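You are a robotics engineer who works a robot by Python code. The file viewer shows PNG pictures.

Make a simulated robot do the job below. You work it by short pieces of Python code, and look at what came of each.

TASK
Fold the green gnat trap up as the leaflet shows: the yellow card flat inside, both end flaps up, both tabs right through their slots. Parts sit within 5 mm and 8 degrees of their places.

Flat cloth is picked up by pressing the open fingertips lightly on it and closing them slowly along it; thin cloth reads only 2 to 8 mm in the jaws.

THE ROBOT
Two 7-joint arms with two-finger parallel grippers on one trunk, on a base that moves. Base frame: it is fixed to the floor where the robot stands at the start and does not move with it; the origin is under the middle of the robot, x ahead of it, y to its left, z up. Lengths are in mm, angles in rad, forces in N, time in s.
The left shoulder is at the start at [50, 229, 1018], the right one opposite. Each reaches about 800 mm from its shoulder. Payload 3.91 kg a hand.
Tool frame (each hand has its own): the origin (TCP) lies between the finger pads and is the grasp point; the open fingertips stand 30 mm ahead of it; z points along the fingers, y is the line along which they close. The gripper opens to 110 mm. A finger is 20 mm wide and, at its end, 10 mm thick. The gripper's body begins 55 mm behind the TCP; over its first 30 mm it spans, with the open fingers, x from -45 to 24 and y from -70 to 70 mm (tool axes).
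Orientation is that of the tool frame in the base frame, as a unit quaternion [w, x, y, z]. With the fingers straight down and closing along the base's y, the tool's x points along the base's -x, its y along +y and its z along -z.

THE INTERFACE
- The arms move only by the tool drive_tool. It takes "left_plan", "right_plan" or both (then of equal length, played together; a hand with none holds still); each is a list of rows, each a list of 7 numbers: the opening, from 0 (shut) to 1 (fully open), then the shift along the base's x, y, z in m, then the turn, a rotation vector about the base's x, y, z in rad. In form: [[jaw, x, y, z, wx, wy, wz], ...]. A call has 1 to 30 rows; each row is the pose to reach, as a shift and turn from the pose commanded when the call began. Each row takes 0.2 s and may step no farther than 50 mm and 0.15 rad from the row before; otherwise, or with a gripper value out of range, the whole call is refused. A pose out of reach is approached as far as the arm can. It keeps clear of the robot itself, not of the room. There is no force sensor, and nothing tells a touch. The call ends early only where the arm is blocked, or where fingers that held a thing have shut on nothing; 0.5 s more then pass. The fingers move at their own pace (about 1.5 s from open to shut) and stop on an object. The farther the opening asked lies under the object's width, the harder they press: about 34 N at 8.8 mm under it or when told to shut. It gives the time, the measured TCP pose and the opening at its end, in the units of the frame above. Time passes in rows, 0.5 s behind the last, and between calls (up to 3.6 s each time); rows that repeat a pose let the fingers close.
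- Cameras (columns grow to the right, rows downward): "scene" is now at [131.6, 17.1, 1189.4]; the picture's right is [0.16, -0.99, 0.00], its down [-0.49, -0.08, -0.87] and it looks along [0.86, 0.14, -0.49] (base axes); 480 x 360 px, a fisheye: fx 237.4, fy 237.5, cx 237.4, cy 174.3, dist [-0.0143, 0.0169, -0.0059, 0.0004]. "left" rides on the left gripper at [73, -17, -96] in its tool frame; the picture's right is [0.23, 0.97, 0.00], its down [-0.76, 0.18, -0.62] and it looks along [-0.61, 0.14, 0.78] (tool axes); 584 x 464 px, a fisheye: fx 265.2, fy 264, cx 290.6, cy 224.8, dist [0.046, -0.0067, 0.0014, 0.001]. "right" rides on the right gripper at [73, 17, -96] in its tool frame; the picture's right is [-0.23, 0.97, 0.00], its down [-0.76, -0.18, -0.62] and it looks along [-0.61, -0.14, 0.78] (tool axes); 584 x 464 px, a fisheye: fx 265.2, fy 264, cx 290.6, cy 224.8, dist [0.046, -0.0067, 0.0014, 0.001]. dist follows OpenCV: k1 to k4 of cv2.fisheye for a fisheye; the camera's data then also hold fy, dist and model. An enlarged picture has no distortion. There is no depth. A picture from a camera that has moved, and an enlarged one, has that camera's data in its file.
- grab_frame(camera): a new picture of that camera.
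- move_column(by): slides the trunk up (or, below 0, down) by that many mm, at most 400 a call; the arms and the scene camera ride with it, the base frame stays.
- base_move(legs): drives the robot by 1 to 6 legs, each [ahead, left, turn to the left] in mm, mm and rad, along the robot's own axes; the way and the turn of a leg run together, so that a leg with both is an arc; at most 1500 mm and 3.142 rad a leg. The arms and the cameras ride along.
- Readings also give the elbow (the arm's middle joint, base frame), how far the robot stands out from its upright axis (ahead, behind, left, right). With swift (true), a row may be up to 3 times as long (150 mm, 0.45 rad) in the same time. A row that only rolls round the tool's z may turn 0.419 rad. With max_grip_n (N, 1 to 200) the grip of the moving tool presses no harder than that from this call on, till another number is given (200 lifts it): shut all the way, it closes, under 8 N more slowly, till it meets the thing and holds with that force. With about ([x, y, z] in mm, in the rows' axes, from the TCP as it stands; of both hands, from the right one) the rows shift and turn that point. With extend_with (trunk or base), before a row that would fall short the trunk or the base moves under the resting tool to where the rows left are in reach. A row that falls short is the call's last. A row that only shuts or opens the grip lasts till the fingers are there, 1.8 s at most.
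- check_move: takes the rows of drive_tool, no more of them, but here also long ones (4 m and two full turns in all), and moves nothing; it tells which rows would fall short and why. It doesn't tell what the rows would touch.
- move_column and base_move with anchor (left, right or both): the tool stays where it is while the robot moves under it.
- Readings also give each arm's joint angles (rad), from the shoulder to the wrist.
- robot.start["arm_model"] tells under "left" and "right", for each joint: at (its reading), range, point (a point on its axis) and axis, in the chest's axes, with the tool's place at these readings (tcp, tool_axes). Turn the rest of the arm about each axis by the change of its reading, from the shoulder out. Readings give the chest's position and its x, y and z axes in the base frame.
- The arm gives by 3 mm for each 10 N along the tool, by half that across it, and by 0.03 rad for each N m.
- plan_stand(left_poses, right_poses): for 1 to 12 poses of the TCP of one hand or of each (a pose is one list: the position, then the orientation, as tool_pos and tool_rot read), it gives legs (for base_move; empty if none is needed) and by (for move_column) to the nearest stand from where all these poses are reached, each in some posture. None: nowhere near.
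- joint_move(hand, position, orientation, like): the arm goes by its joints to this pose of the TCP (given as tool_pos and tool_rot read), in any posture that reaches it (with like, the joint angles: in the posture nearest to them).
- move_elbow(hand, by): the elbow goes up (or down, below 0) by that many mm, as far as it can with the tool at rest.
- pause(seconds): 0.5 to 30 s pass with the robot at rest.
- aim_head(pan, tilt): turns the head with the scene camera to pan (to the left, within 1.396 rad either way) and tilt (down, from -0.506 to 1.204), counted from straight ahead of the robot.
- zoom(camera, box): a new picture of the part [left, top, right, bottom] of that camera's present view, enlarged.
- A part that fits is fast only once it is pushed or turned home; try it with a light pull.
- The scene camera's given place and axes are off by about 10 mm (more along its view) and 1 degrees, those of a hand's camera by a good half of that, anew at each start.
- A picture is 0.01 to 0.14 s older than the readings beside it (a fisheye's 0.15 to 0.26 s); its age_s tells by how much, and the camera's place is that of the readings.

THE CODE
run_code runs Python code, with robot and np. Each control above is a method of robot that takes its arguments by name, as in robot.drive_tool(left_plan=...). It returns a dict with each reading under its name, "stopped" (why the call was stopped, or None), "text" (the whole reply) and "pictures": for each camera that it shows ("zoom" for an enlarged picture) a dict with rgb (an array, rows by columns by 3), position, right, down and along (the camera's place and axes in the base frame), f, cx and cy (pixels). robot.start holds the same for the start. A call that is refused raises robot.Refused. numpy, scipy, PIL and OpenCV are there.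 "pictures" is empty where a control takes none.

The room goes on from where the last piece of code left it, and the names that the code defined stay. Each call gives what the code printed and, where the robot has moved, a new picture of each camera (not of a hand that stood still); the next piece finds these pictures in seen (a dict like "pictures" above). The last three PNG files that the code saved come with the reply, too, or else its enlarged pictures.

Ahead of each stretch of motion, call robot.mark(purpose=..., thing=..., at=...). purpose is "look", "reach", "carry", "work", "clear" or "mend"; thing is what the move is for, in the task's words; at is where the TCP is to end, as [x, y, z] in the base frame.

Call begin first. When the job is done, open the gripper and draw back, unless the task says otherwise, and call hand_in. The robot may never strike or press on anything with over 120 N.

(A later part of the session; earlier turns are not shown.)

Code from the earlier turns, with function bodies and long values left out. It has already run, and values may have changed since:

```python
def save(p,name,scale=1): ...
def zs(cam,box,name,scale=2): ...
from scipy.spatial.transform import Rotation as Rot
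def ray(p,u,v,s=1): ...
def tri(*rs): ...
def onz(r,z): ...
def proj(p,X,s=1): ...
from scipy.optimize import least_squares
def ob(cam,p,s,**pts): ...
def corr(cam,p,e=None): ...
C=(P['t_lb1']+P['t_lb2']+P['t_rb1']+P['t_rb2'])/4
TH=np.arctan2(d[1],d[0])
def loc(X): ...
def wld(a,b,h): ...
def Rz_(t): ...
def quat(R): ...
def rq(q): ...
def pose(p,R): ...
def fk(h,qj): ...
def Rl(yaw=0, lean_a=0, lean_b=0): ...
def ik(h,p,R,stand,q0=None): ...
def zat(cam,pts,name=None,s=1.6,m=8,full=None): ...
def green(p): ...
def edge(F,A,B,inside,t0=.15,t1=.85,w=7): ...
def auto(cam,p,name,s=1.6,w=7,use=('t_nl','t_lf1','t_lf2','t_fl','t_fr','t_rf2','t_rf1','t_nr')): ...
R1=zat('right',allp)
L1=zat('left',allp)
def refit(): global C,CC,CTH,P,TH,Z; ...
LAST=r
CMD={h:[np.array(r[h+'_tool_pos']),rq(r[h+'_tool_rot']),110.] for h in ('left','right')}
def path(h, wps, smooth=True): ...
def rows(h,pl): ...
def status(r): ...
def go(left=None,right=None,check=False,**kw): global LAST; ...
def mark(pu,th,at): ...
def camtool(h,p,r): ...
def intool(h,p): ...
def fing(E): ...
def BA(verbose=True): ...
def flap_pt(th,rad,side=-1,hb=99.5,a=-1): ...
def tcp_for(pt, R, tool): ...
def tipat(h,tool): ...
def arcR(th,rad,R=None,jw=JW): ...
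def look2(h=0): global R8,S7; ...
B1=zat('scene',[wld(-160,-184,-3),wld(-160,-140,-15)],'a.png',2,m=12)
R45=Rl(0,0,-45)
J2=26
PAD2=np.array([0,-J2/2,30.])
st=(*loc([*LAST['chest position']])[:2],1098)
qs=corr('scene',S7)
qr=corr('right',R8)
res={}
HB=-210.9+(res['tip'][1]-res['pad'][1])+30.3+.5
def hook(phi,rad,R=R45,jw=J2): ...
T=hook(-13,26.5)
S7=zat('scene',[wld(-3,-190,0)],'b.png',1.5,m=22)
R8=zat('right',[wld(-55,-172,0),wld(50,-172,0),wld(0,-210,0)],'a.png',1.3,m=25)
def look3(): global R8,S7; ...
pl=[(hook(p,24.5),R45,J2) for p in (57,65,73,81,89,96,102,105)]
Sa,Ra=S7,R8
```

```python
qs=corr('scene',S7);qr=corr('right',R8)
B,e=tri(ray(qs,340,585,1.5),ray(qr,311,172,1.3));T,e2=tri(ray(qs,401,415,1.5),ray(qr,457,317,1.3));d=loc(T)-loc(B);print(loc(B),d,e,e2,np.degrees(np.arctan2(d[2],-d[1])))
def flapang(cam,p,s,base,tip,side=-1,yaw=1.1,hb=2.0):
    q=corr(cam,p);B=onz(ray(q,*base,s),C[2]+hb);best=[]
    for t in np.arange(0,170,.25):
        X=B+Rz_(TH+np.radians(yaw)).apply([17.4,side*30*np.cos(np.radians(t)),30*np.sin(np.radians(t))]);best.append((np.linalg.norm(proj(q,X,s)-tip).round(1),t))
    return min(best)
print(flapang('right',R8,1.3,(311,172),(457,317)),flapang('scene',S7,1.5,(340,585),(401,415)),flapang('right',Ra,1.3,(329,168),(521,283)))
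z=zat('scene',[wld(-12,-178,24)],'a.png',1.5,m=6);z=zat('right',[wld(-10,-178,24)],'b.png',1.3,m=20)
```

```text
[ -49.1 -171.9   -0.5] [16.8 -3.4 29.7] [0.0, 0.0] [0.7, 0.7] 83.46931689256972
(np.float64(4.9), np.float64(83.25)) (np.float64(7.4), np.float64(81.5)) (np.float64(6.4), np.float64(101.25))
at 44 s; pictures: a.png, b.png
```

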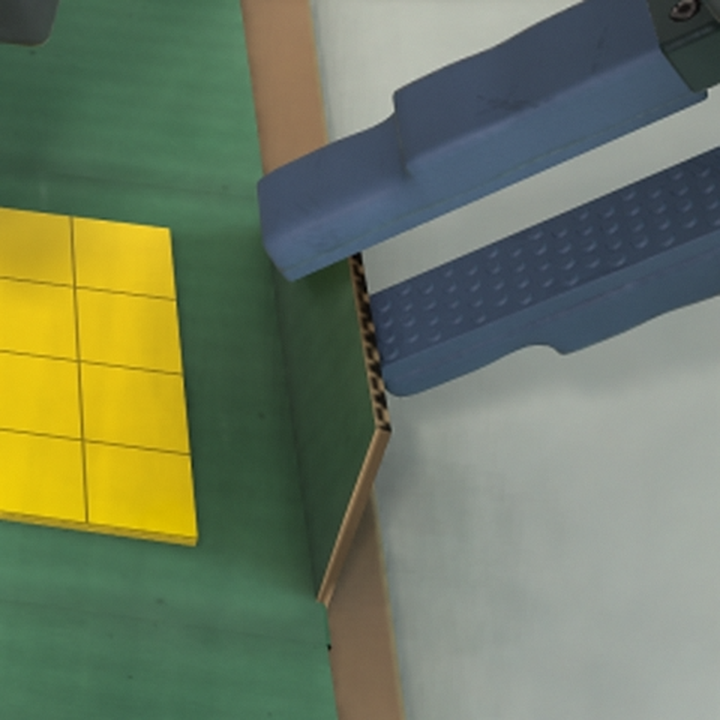

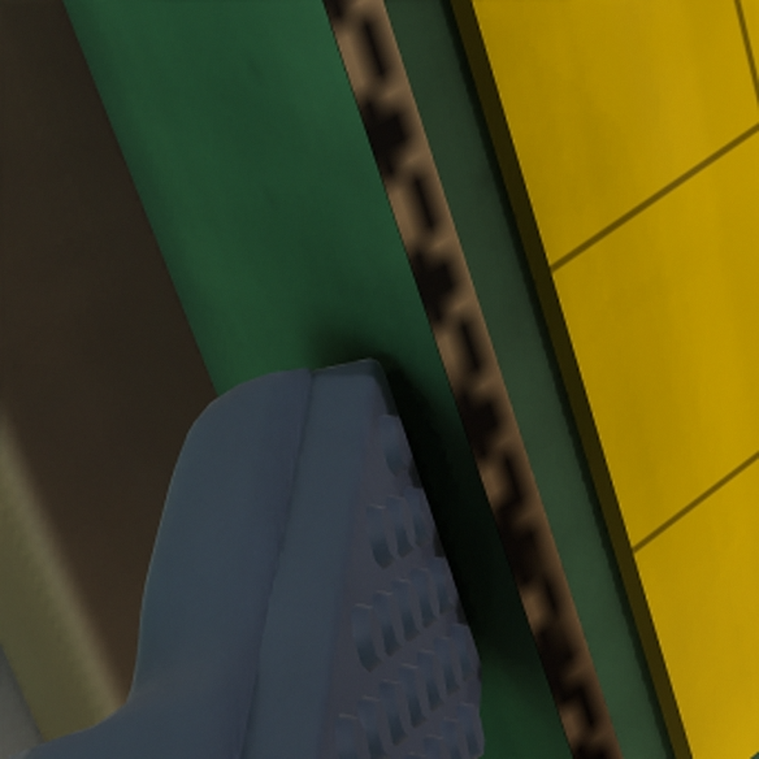

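```python
save(Sa,'a.png',1.5)
q=corr('right',Ra);B=onz(ray(q,329,168,1.3),C[2]+2)
for t in (90,100,110,120): print(t,proj(q,B+Rz_(TH+.02).apply([17.4,-30*np.cos(np.radians(t)),30*np.sin(np.radians(t))]),1.3))
```

```text
90 [494.84  308.406]
100 [521.176 290.812]
110 [541.462 273.763]
120 [555.322 257.897]
at 44 s; pictures: a.png
```

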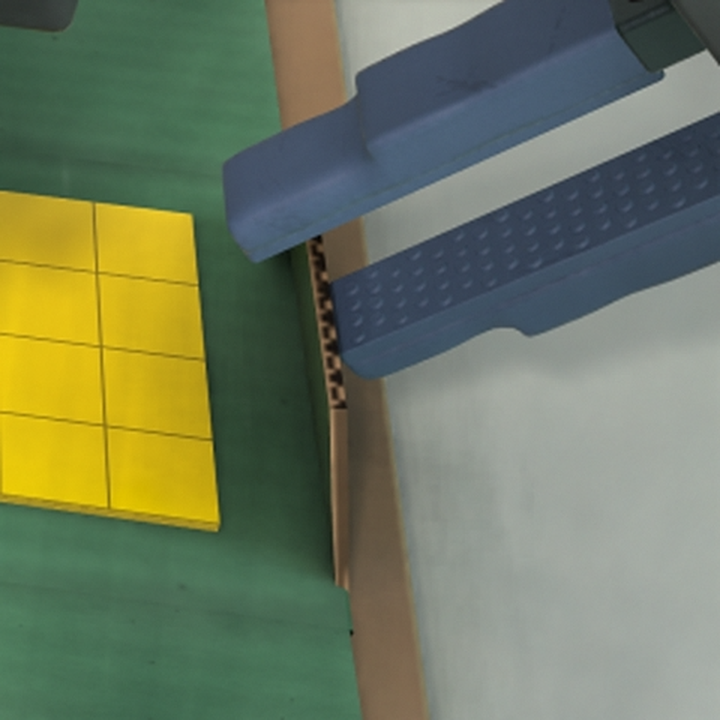

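```python
print(flapang('scene',Sa,1.5,(335,582),(331,408)))
mark('clear','right end flap',hook(48,25))
r=go(right=[(hook(p,25),R45,J2) for p in (63,55,48)]);look3()
```

```text
(np.float64(9.4), np.float64(103.5))
left at [ -0.  -59.5  32.4] err [0.7 0.1 6.9] rot err [ 0.001 -0.002  0.002] jaw 93.1 elbow [-149.5  191.6  287.4] q [1.754, 0.099, -1.906, 1.257, 1.848, -1.335, -0.464]
right at [  -3.8 -198.4   48.6] err [-0.8 -0.4 -0.9] rot err [-0.    -0.001  0.004] jaw 26.6 elbow [-247.5 -498.   234.9] q [1.592, 0.866, -1.77, 1.548, -0.819, 0.979, -2.77]
t 44.6 stopped None chest [187.7, -156.9, 1098.5]
pad [  -3.8 -186.6   15.9] phi 45.16511706311105
at 45 s; pictures: scene, right, b.png, a.png
```

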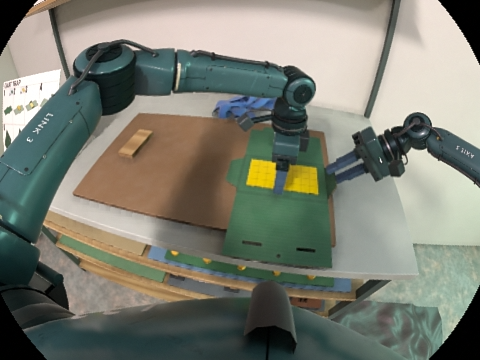

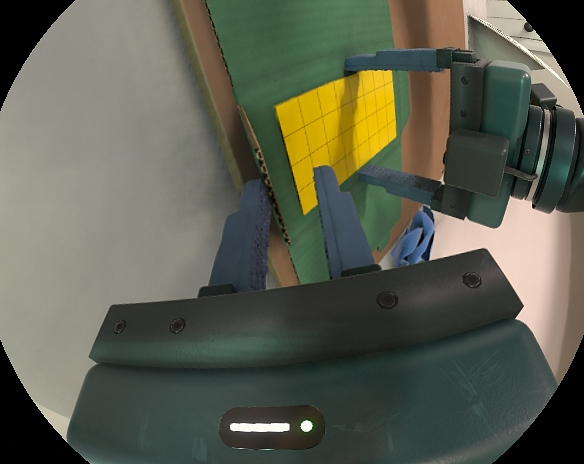

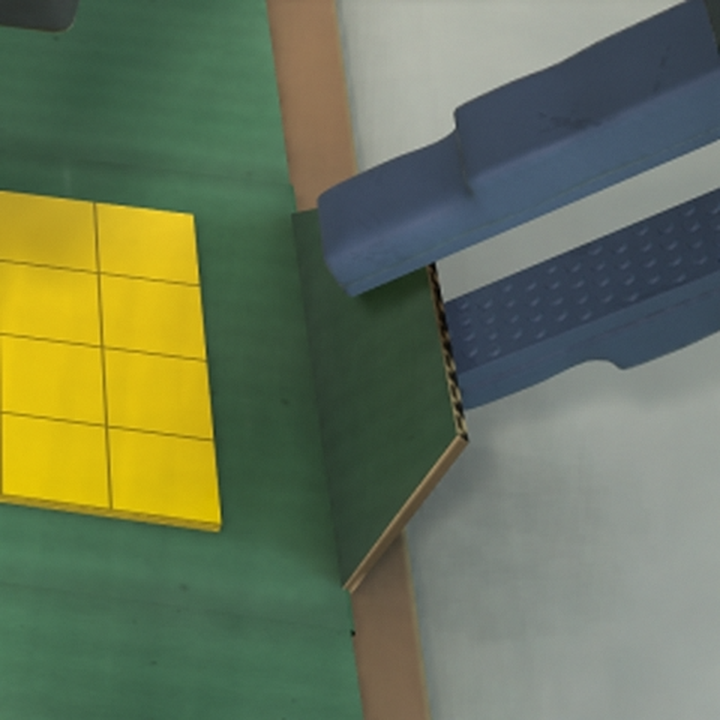

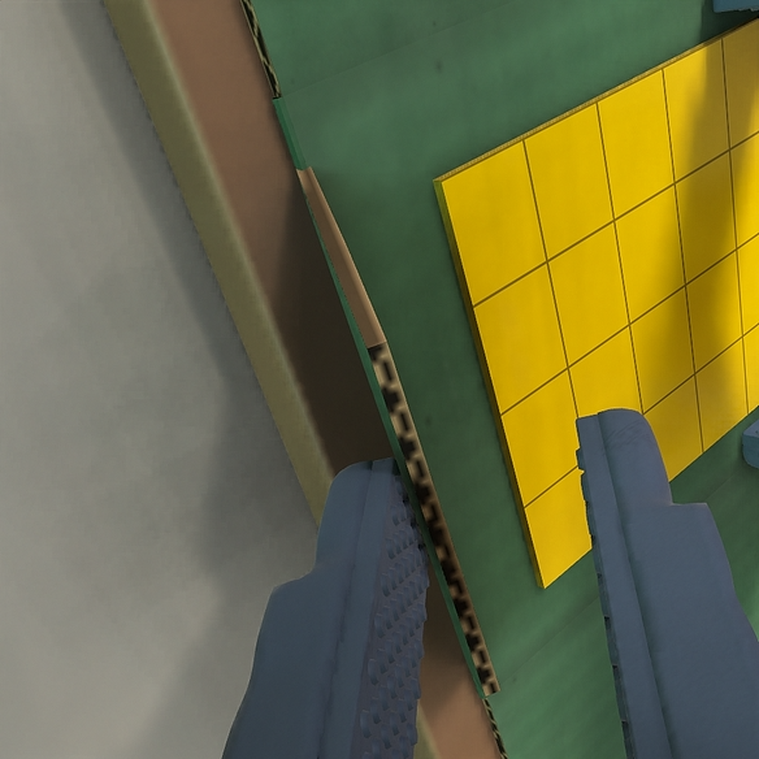

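```python
print(flapang('scene',S7,1.5,(343,586),(458,434)),flapang('right',R8,1.3,(311,168),(386,342)))
mark('clear','right end flap',hook(25,25.5))
r=go(right=[(hook(p,25.5),R45,J2) for p in (41,33,25)]);look3()
```

```text
(np.float64(4.2), np.float64(60.5)) (np.float64(8.3), np.float64(61.25))
left at [ -0.  -59.6  32.4] err [0.7 0.  6.9] rot err [ 0.001 -0.002  0.002] jaw 93.1 elbow [-149.5  191.6  287.4] q [1.754, 0.099, -1.904, 1.257, 1.848, -1.335, -0.464]
right at [  -3.7 -204.4   42.2] err [-0.7  0.   0.5] rot err [-0.    -0.001  0.004] jaw 26.6 elbow [-248.1 -500.5  233. ] q [1.574, 0.871, -1.766, 1.536, -0.819, 0.981, -2.793]
t 45.5 stopped None chest [187.7, -156.9, 1098.5]
pad [  -3.7 -192.6    9.5] phi 25.272136762816388
at 46 s; pictures: scene, right, b.png, a.png
```

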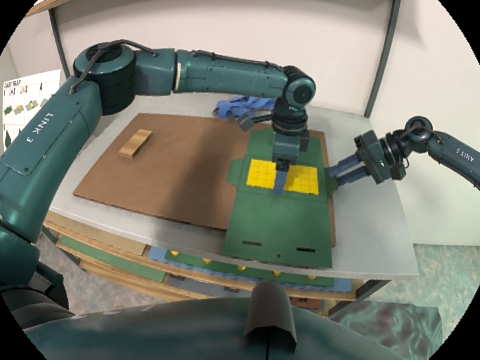

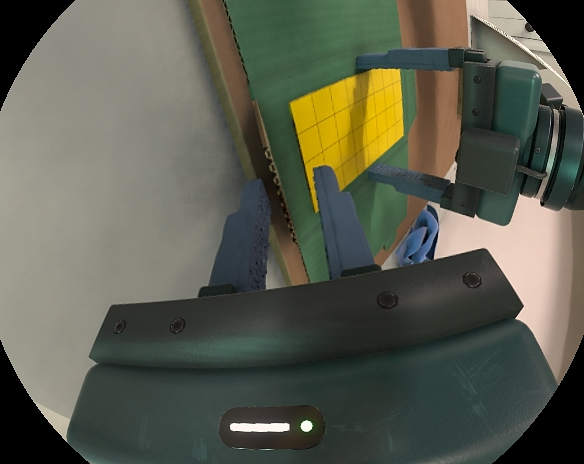

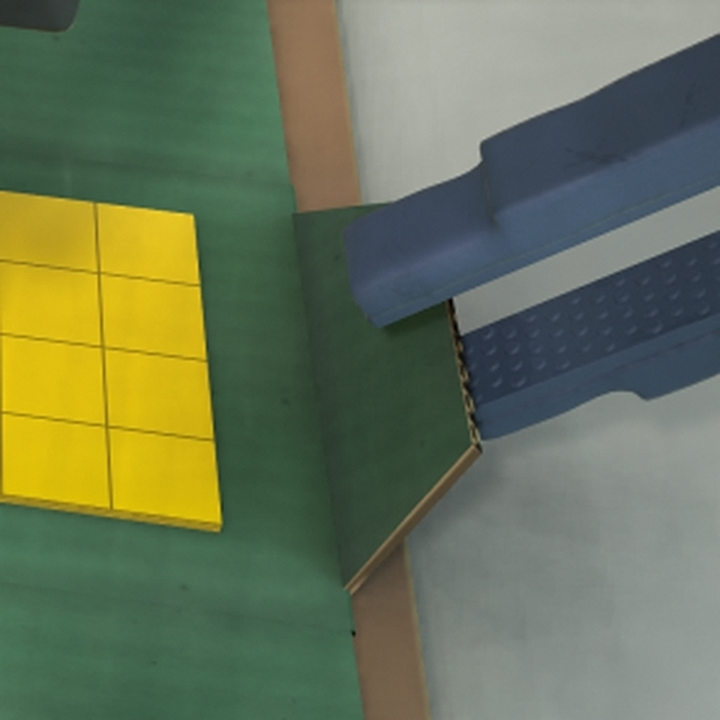

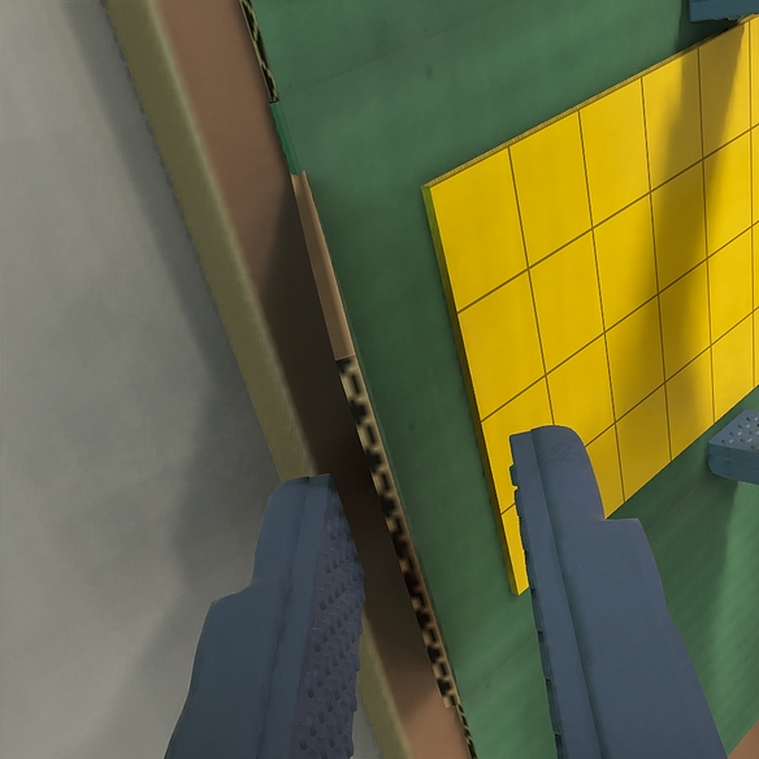

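```python
print(flapang('scene',S7,1.5,(344,587),(474,445)),flapang('right',R8,1.3,(305,172),(353,356)))
pl=[]
for p,l in [(38,45),(54,45),(70,44),(85,42),(99,40),(111,38),(121,36),(129,34),(135,33),(139,33)]:
    R=Rl(0,0,-l);pl.append((hook(p,25.5,R),R,J2))
mark('work','right end flap',pl[-1][0])
r=go(right=pl);look3()
```

```text
(np.float64(3.8), np.float64(53.0)) (np.float64(9.2), np.float64(52.75))
left at [ -0.  -59.6  32.4] err [0.7 0.  6.9] rot err [ 0.001 -0.002  0.002] jaw 93.1 elbow [-149.5  191.6  287.4] q [1.754, 0.099, -1.904, 1.255, 1.848, -1.337, -0.464]
right at [  -3.2 -154.5   51.8] err [-0.2  1.   2.3] rot err [-0.004 -0.001 -0.001] jaw 26.2 elbow [-216.5 -460.6  272.5] q [1.737, 0.702, -1.89, 1.578, -0.984, 0.969, -2.499]
t 47.9 stopped None chest [187.6, -157.1, 1098.2]
pad [  -3.1 -149.3   17.4] phi 136.61975749725522
at 48 s; pictures: scene, right, b.png, a.png
```

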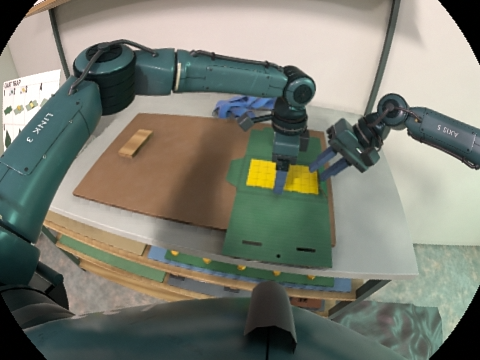

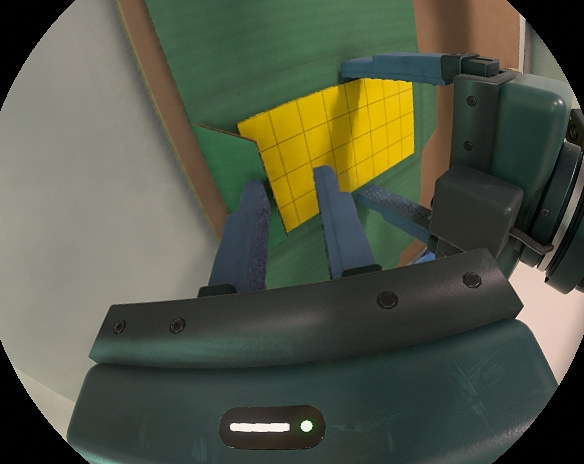

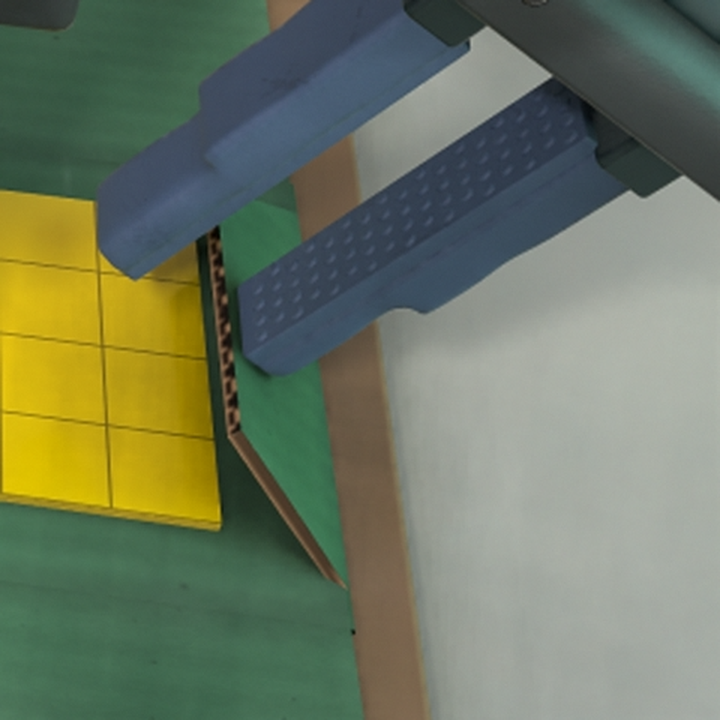

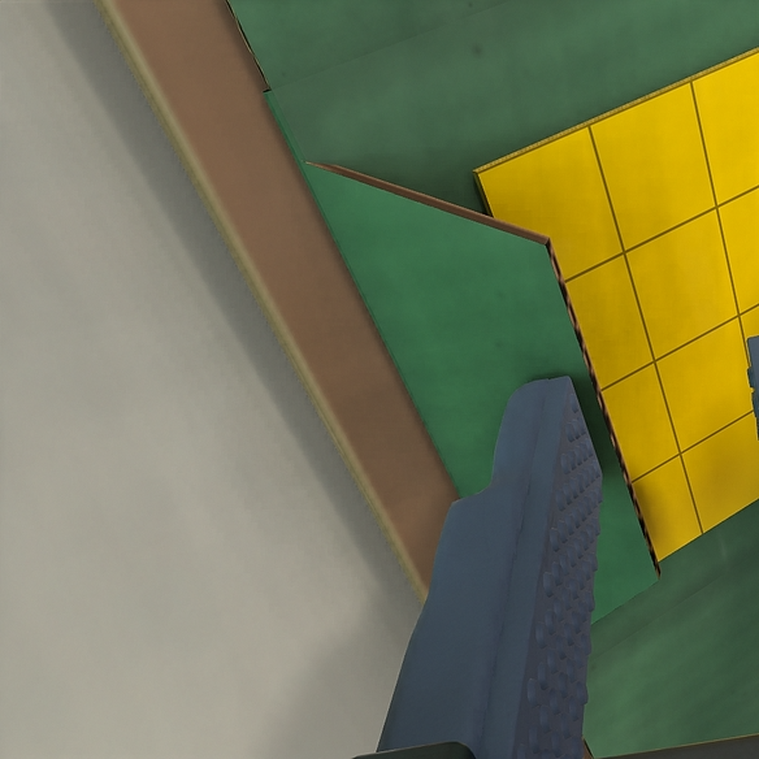

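```python
qs=corr('scene',S7)
tips=[(481,453),(331,408),(401,415),(458,434),(474,445),(228,437)]
def ftip(x,t): return wld(x[0],x[1],.5)+Rz_(TH+.02).apply([0,-x[2]*np.cos(t)+1.5*np.sin(t),x[2]*np.sin(t)+1.5*np.cos(t)])
s=least_squares(lambda x:np.r_[np.concatenate([proj(qs,ftip(x,t),1.5)-uv for t,uv in zip(x[3:],tips)]),(x[2]-30.3)*2],np.r_[-32,-171,30,np.radians([49,105,82,60,53,140])])
print(s.x[:3],np.degrees(s.x[3:]),s.fun.round(1),loc(onz(ray(qs,352,633,1.5),C[2]+1)))
```

```text
[ -34.547 -171.534   29.997] [ 46.685 103.25   80.444  58.909  51.157 139.288] [ 0.7 -0.8  0.1  1.   0.2 -0.9 -0.4  0.8 -0.3  0.4 -0.3 -0.5 -0.6] [ -61.8 -172.5    1. ]
at 48 s; pictures: none, as the robot has not moved
```

```python
R33=Rl(0,0,-33)
pl=[(hook(p,25.5,R33),R33,J2) for p in (142,142.5,134,120,104,88,73,60)]
mark('clear','right end flap',pl[-1][0])
r=go(right=pl);look3()
```

```text
left at [ -0.1 -59.7  32.4] err [ 0.6 -0.1  6.9] rot err [ 0.001 -0.002  0.002] jaw 93.1 elbow [-149.5  191.6  287.4] q [1.754, 0.099, -1.904, 1.257, 1.848, -1.335, -0.464]
right at [  -3.5 -188.3   54.4] err [-0.5 -0.8 -0.5] rot err [ 0.    -0.002  0.001] jaw 26.3 elbow [-230.  -479.6  269.6] q [1.731, 0.778, -1.873, 1.583, -0.976, 1.016, -2.559]
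t 49.8 stopped None chest [187.7, -157.0, 1098.2]
pad [  -3.4 -183.    20. ] phi 57.494333718418076
at 50 s; pictures: scene, right, b.png, a.png
```

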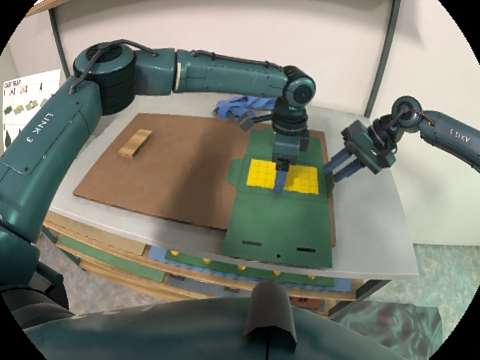

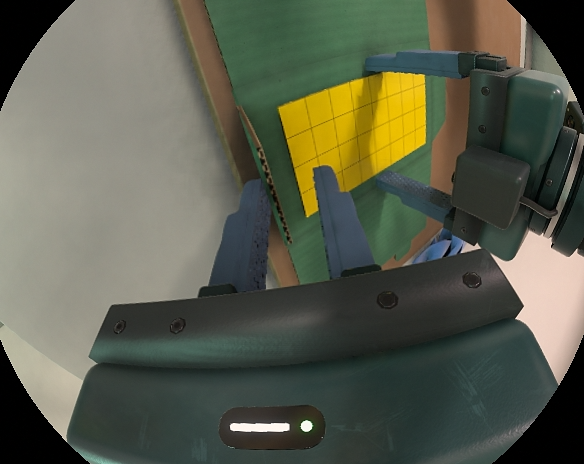

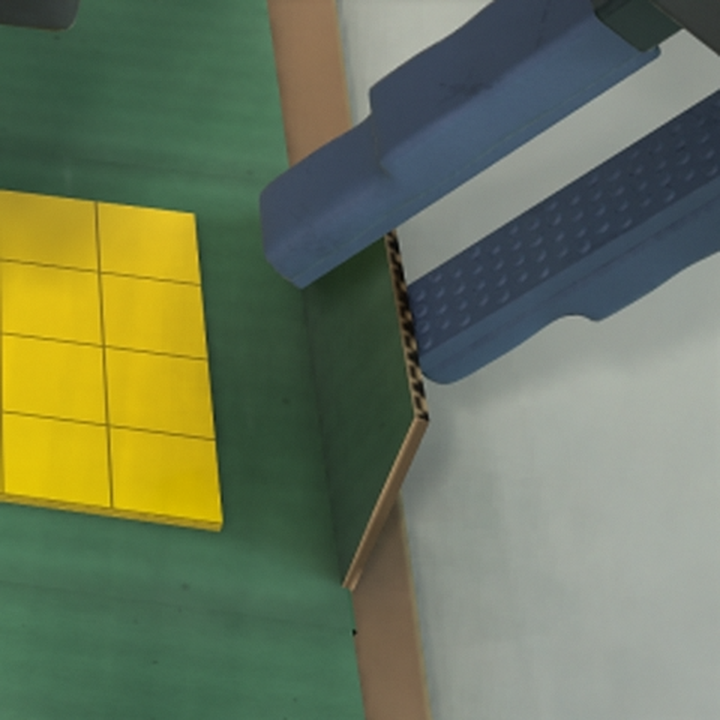

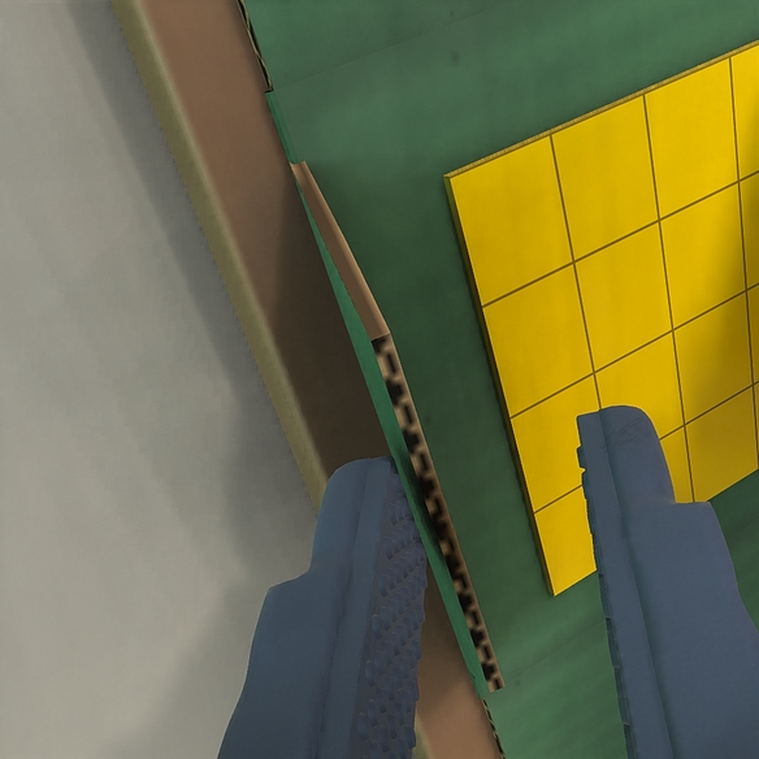

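```python
XF=s.x[:3].copy()
def fa(uv,p=None):
    q=corr('scene',p or S7);ts=np.radians(np.arange(0,180,.2));e=[np.linalg.norm(proj(q,ftip(XF,t),1.5)-uv) for t in ts];return np.degrees(ts[np.argmin(e)]),min(e)
print(fa((416,418)))
pl=[(hook(p,25.5,R33),R33,J2) for p in (74,90,106,121,134,144)]+[(tcp_for((-3,b,h),R33,PAD2),R33,J2) for b,h in ((-147,11),(-146.3,9),(-146,8))]
mark('work','right end flap',pl[-1][0])
r=go(right=pl);look3()
```

```text
(np.float64(75.60000000000001), np.float64(0.39393902099972494))
left at [ -0.1 -59.7  32.4] err [ 0.6 -0.1  6.9] rot err [ 0.001 -0.002  0.002] jaw 93.1 elbow [-147.5  193.3  287.6] q [1.756, 0.099, -1.904, 1.255, 1.85, -1.337, -0.466]
right at [  -4.4 -151.9   45.8] err [-1.4 -0.5  3.5] rot err [-0.002 -0.003 -0.001] jaw 26.3 elbow [-212.5 -461.8  270.8] q [1.731, 0.691, -1.901, 1.576, -0.984, 0.951, -2.498]
t 51.9 stopped None chest [187.7, -158.5, 1097.4]
pad [  -4.3 -146.7   11.4] phi 150.28242841477086
at 52 s; pictures: scene, right, b.png, a.png
```

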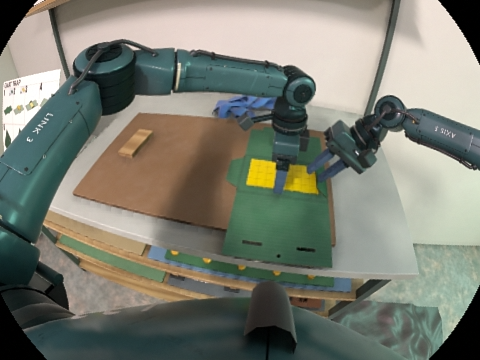

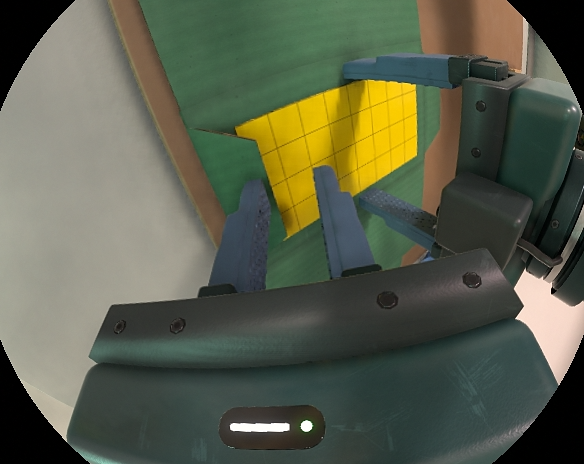

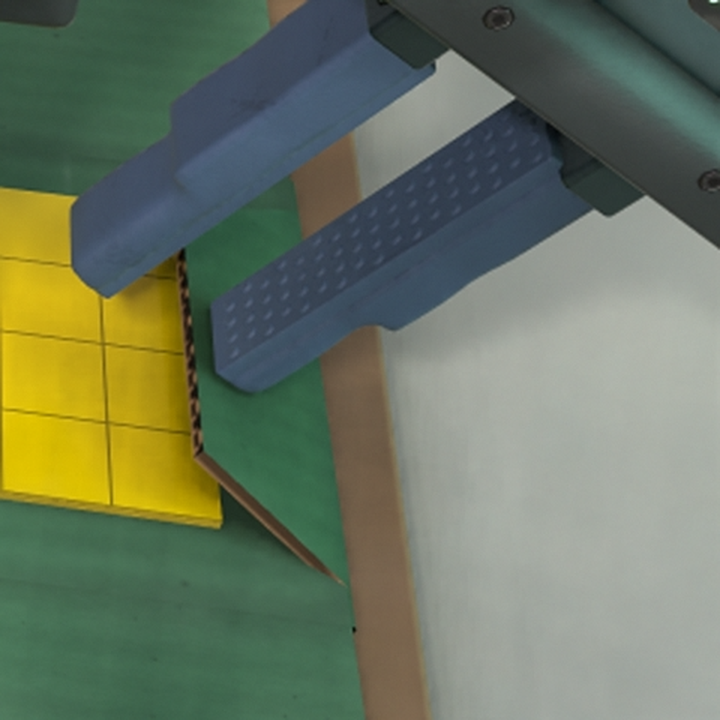

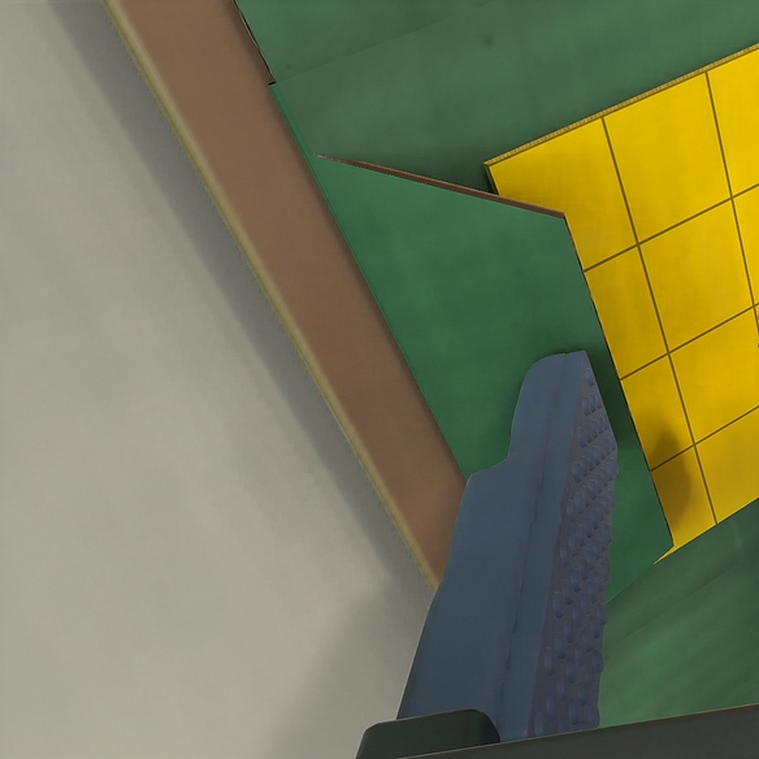

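```python
print(fa((194,457)),fa((194,459.5),Sa))
r=go(right=path('right',[(3,tcp_for((-3,-144.8,4.8),R33,PAD2),None,None)]));look3()
```

```text
(np.float64(155.60000000000002), np.float64(0.5609089227547724)) (np.float64(154.8), np.float64(0.551734777411596))
left at [ -0.1 -59.7  32.4] err [ 0.6 -0.1  6.9] rot err [ 0.001 -0.002  0.002] jaw 93.1 elbow [-147.5  193.3  287.6] q [1.756, 0.099, -1.904, 1.255, 1.85, -1.337, -0.466]
right at [  -4.  -150.9   43.4] err [-1.  -0.6  4.3] rot err [-0.002 -0.003 -0.001] jaw 26.1 elbow [-212.9 -460.2  268.1] q [1.726, 0.688, -1.901, 1.574, -0.986, 0.946, -2.499]
t 52.6 stopped None chest [187.6, -158.5, 1097.4]
pad [  -3.9 -145.6    9.1] phi 155.90306673675053
at 53 s; pictures: scene, b.png, a.png
```

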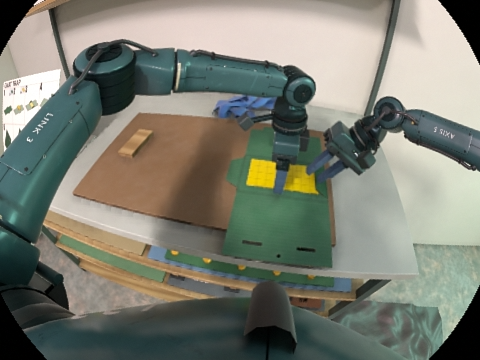

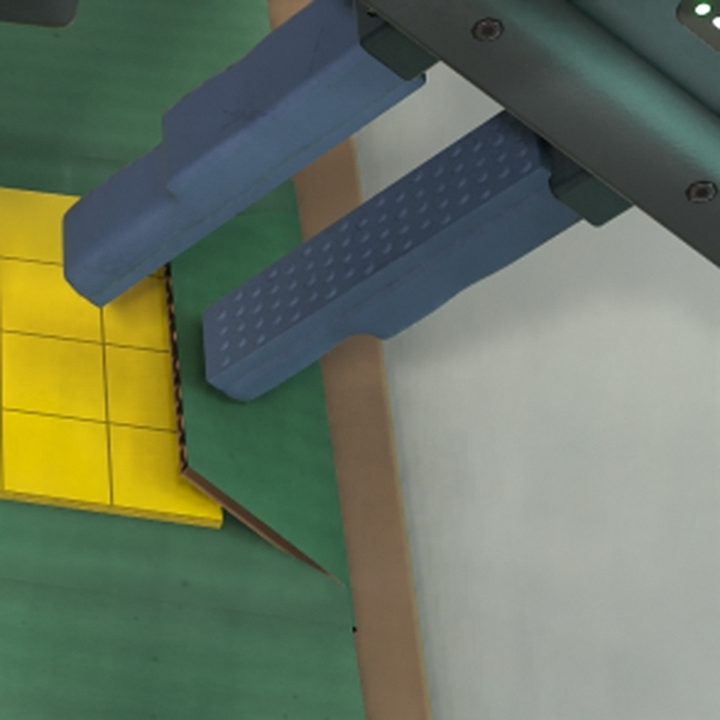

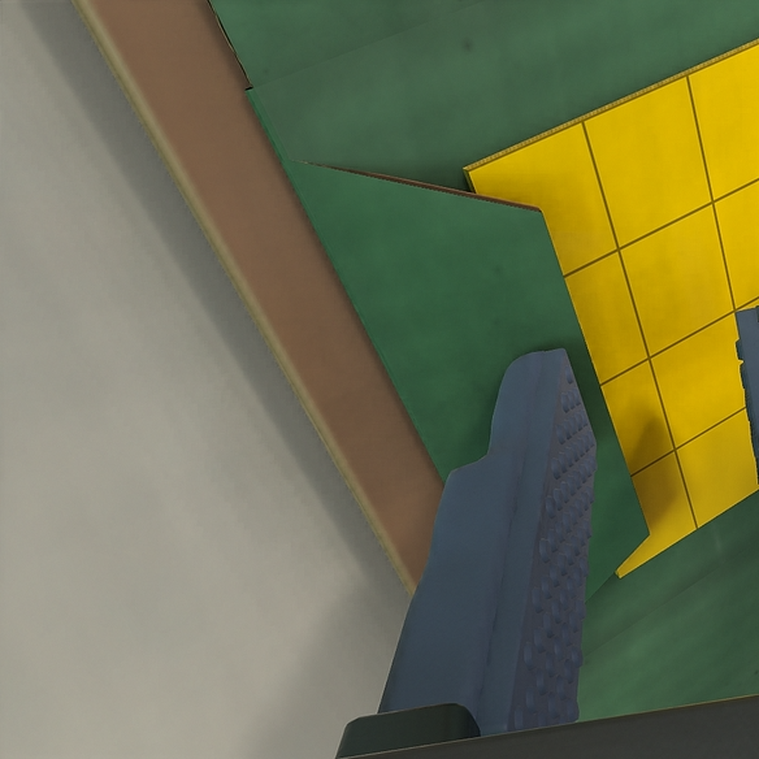

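```python
print(fa((182,473)))
pl=[(tcp_for((-3,b,h),R33,PAD2),R33,J2) for b,h in ((-144.8,4.2),(-146,9))]+[(hook(p,25.5,R33),R33,J2) for p in (140,124,108,92,77,66)]
mark('clear','right end flap',pl[-1][0])
r=go(right=pl);look3()
```

```text
(np.float64(164.4), np.float64(1.1254398024678613))
left at [ -0.1 -59.7  32.4] err [ 0.6 -0.1  6.9] rot err [ 0.001 -0.002  0.002] jaw 93.1 elbow [-149.1  191.9  286.5] q [1.756, 0.099, -1.904, 1.257, 1.85, -1.337, -0.464]
right at [  -4.3 -184.4   55.7] err [-1.3  0.7 -0.4] rot err [-0.002 -0.001 -0.001] jaw 26.2 elbow [-227.8 -479.7  269.5] q [1.737, 0.773, -1.874, 1.581, -0.972, 1.016, -2.555]
t 54.6 stopped None chest [188.0, -158.3, 1097.4]
pad [  -4.3 -179.1   21.4] phi 66.83161284650248
at 55 s; pictures: scene, right, b.png, a.png
```

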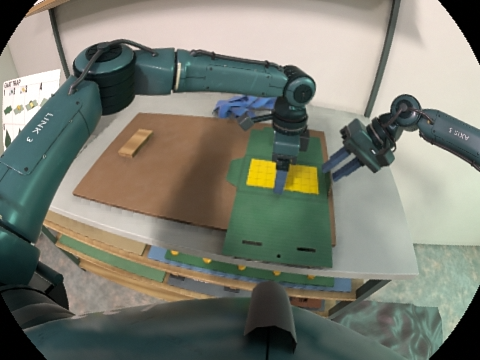

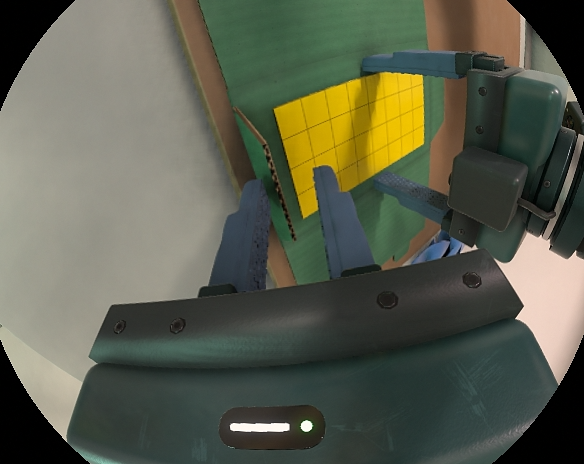

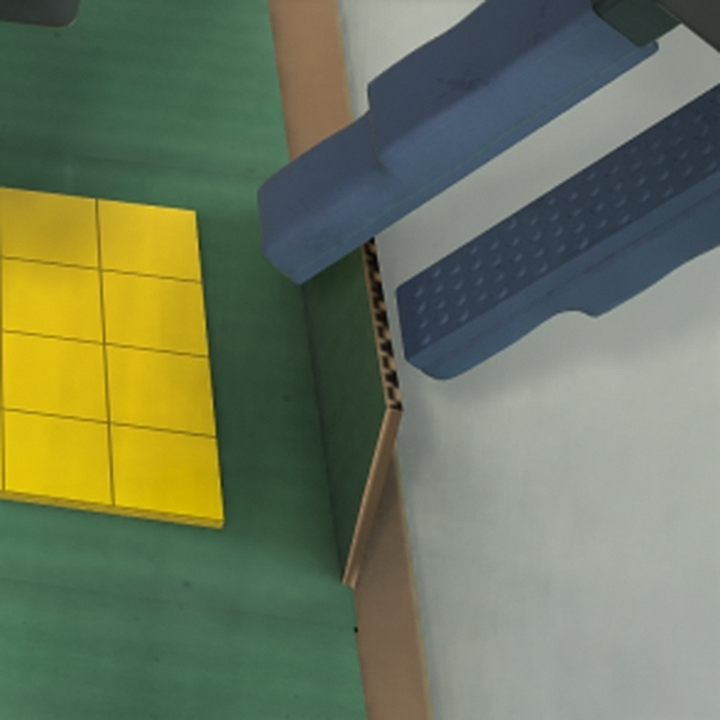

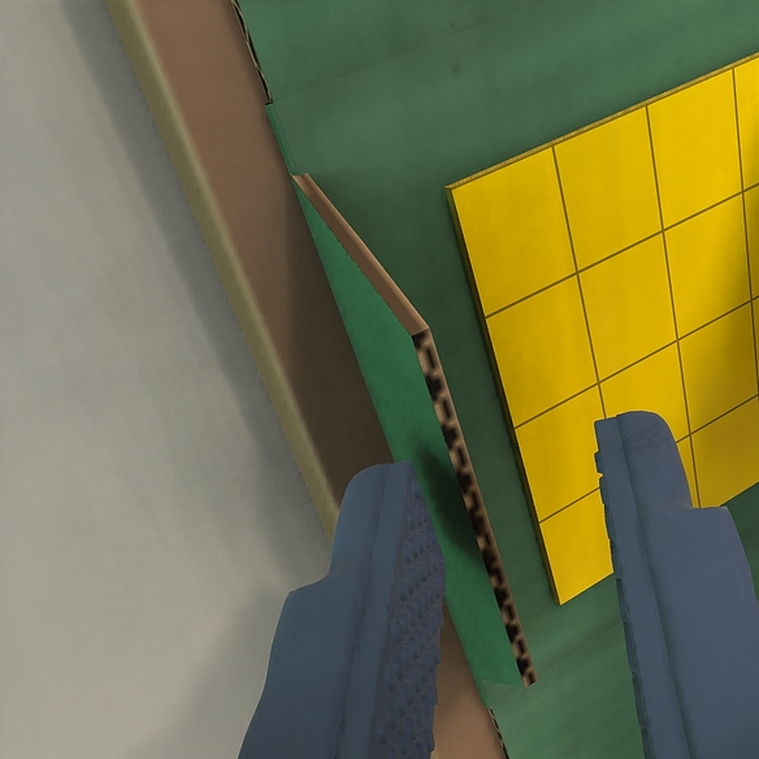

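```python
print(fa((388,408)),fa((388-3.5,408+3),Sa))
qs=corr('scene',S7);qr=corr('right',R8)
B,e=tri(ray(qs,342,582,1.5),ray(qr,306,174,1.3));T,e2=tri(ray(qs,388,408,1.5),ray(qr,429,329,1.3));d=loc(T)-loc(B);print(loc(B),d,e,e2,np.degrees(np.arctan2(d[2],-(d[1]-.02*d[0]))))
print(flapang('right',R8,1.3,(306,174),(429,329)),flapang('scene',S7,1.5,(342,582),(388,408)))
```

```text
(np.float64(85.60000000000001), np.float64(1.0531917304611789)) (np.float64(85.80000000000003), np.float64(1.0203880949599673))
[ -48.5 -172.5   -1.7] [17.4 -1.1 29.2] [0.4, 0.4] [0.0, 0.0] 87.16108274602728
(np.float64(4.9), np.float64(87.25)) (np.float64(6.6), np.float64(86.75))
at 55 s; pictures: none, as the robot has not moved
```

```python
S9=zat('scene',[wld(-65,60,0),wld(65,60,0),wld(-65,-175,0),wld(65,-175,0)],'a.png',2,m=4)
L9=zat('left',[wld(-65,32,0),wld(65,32,0),wld(0,-20,0)],'b.png',1.6,m=10)
T9=zat('right',[wld(-215,-180,-15),wld(-215,-260,-15),wld(-160,-185,-3)],'c.png',1.6,m=20)
```

```text
Traceback (most recent call last):
  File "code55", line 3, in <module>
    T9=zat('right',[wld(-215,-180,-15),wld(-215,-260,-15),wld(-160,-185,-3)],'c.png',1.6,m=20)
  File "code16", line 6, in zat
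    p=robot.zoom(camera=cam,box=box)['pictures']['zoom']
      ~~~~~~~~~~^^^^^^^^^^^^^^^^^^^^
Refused: -52 is not a number from 0 to 464
at 55 s; pictures: a.png, b.png
```

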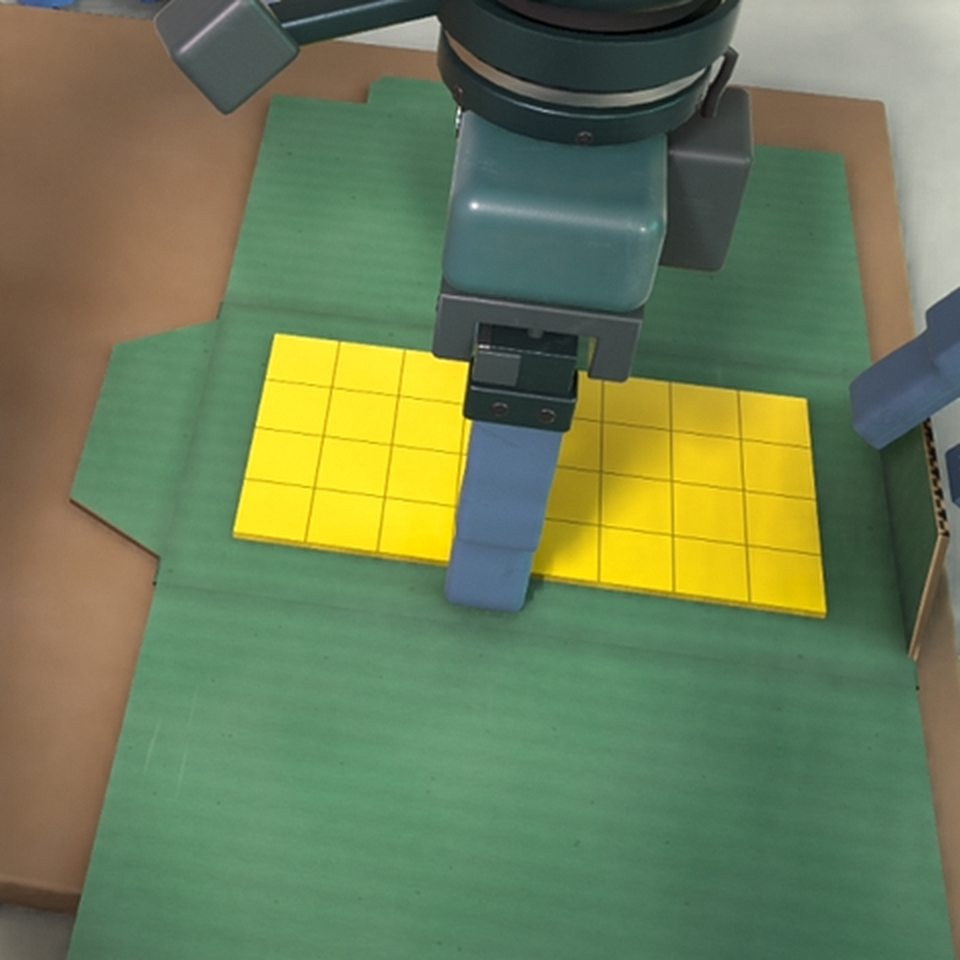

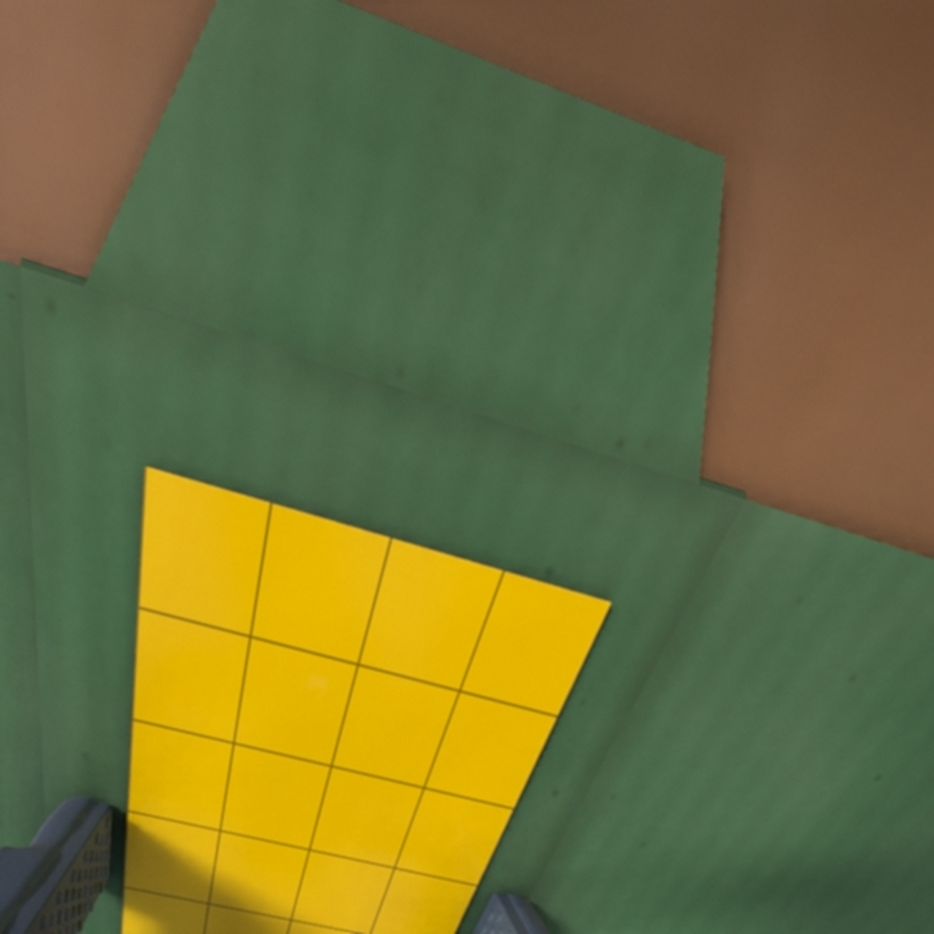

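```python
def lp(cam,p,s,uv,h=0): return loc(onz(ray(corr(cam,p),*uv,s),C[2]+1.5+h))[:2]
print('left cam: crease',lp('left',L9,1.6,(20,265)),lp('left',L9,1.6,(743,498)),'base',lp('left',L9,1.6,(85,286)),lp('left',L9,1.6,(699,484)),'card',lp('left',L9,1.6,(146,466),2),lp('left',L9,1.6,(612,602),2))
print('scene crease',lp('scene',S9,2,(155,583)),lp('scene',S9,2,(916,688)),'far',lp('scene',S9,2,(272,96)),lp('scene',S9,2,(843,153)),'card',[lp('scene',S9,2,uv,2) for uv in [(233,533),(274,334),(807,399),(826,611)]])
print('table edge',lp('scene',B1,2,(0,836),-15),lp('scene',B1,2,(600,951),-15),lp('right',R1,1.6,(0,303),-15),lp('right',R1,1.6,(900,12),-15),lp('left',L1,1.6,(0,14),-15),lp('left',L1,1.6,(900,280),-15))
print('board front',lp('scene',B1,2,(0,370),-3),lp('scene',B1,2,(680,492),-3),lp('right',R1,1.6,(40,425),-3),lp('left',L1,1.6,(127,200),-3))
def Rax(z,x):
    z=np.array(z,float);z/=np.linalg.norm(z);x=np.array(x,float);x-=z*(x@z);x/=np.linalg.norm(x);return Rz_(TH)*Rot.from_matrix(np.array([x,np.cross(z,x),z]).T)
def tabgrip(th,ah,be,r=88,gam=25):
    t=np.radians(th);g=np.radians(gam);er=np.array([-np.cos(t),0,np.sin(t)])
    return wld(*(np.array([ah,be,.5])+r*er)),Rax(np.array([0,-np.cos(g),0])-er*np.sin(g),er)
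q0=LAST['left_joint angles']
for n,p,R in [('grip0',wld(0,-171,42),Rl(0)),('grip-180',wld(0,-171,42),Rl(-180)),('mid ccw',wld(50,-85,42),Rl(-90)),('end ccw',wld(-100,0,42),Rl(0)),('hold',wld(-100,-80,32),Rl(-90))]+[(t,*tabgrip(t,-165,0)) for t in (0,30,60,90,125)]:
    print(n,ik('left',p,R,st,q0))
```

```text
left cam: crease [-64.3  26.2] [54.1 28.5] base [-55.2  26.4] [45.7 28.4] card [-44.5   8.7] [40.1 10.1]
scene crease [-65.7  27.6] [ -61.8 -172.3] far [170.5  32.4] [ 176.1 -167.6] card [array([-45.2,   9.7]), array([39.8, 11.5]), array([  42.6, -149. ]), array([ -41.5, -150.2])]
table edge [-212.1 -110.4] [-211.9 -174.1] [-212.6 -190.8] [-213.3  215.1] [-211.5 -228.2] [-212.8  168.2]
board front [-162.  -107.6] [-162.1 -184.4] [-160.4 -184.4] [-161.2 -182.8]
grip0 (array([ 1.745, -0.317, -1.966,  0.77 ,  2.016, -1.389,  1.013]), np.float64(0.0), array([-172.3,   71.1,  277.8]))
grip-180 (array([ 1.67 , -0.294, -1.799,  0.77 ,  1.823, -1.462, -2.102]), np.float64(0.0), array([-168. ,   76.8,  259.6]))
mid ccw (array([ 1.698, -0.107, -1.875,  0.819,  1.883, -1.43 , -0.687]), np.float64(0.0), array([-153.5,  133.3,  268.1]))
end ccw (array([ 2.075,  0.268, -2.162,  1.832,  1.985, -1.059,  1.307]), np.float64(0.0), array([-187. ,  251.5,  371.9]))
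hold (array([ 1.825,  0.117, -1.897,  1.638,  1.815, -1.267, -0.129]), np.float64(0.0), array([-156.3,  202.8,  307. ]))
0 (array([-0.291,  0.892, -0.694,  2.372,  2.34 , -0.147, -0.372]), np.float64(0.0), array([-502. ,  418.6,   34.8]))
30 (array([-0.12 ,  0.897, -0.592,  2.513,  1.075, -0.427,  1.609]), np.float64(13.6), array([-465.8,  420.7,   32.6]))
60 (array([ 0.729,  1.11 , -1.1  ,  2.511,  1.223, -0.472,  2.465]), np.float64(0.0), array([-348.8,  455.1,  126.5]))
90 (array([ 1.895,  0.95 , -2.196,  2.245,  2.862, -0.295,  1.643]), np.float64(0.0), array([-270.8,  428.1,  285.7]))
125 (array([ 1.964,  0.646, -2.433,  1.839,  0.344,  0.787, -1.5  ]), np.float64(0.0), array([-216.2,  361.5,  319.1]))
at 55 s; pictures: none, as the robot has not moved
```

```python
L0=loc(CMD['left'][0]);print(L0)
pL=path('left',[(3,wld(L0[0],L0[1],33.2),None,None),(5,wld(L0[0]-7.3,L0[1],33.2),None,None)])
pR=path('right',[(3,tcp_for((-8,-205,30),R33,PAD2),R33,J2),(5,tcp_for((-70,-285,30),R45,PAD2),R45,J2)])
mark('work','yellow card',pL[-1][0])
r=go(pL,pR)
S9=zat('scene',[wld(-65,60,0),wld(65,60,0),wld(-65,-185,0),wld(65,-185,0)],'a.png',2,m=4)
L9=zat('left',[wld(-65,32,0),wld(65,32,0),wld(0,-70,0)],'b.png',1.6,m=10)
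```

```text
[ -0.7 -59.6  25.5]
left at [ -6.8 -60.5  34.6] err [ 1.2 -0.9  1.4] rot err [ 0.001 -0.002  0.002] jaw 93.1 elbow [-149.1  198.3  288.6] q [1.765, 0.112, -1.899, 1.3, 1.841, -1.335, -0.433]
right at [ -71.6 -298.8   63.3] err [-1.6 -1.8  0.9] rot err [ 0.002 -0.001 -0.003] jaw 26.2 elbow [-339.6 -563.1  245.3] q [1.672, 1.227, -1.815, 1.756, -0.801, 1.101, -2.878]
t 56.7 stopped None chest [187.8, -157.7, 1097.0]
at 57 s; pictures: scene, right, left, a.png, b.png
```

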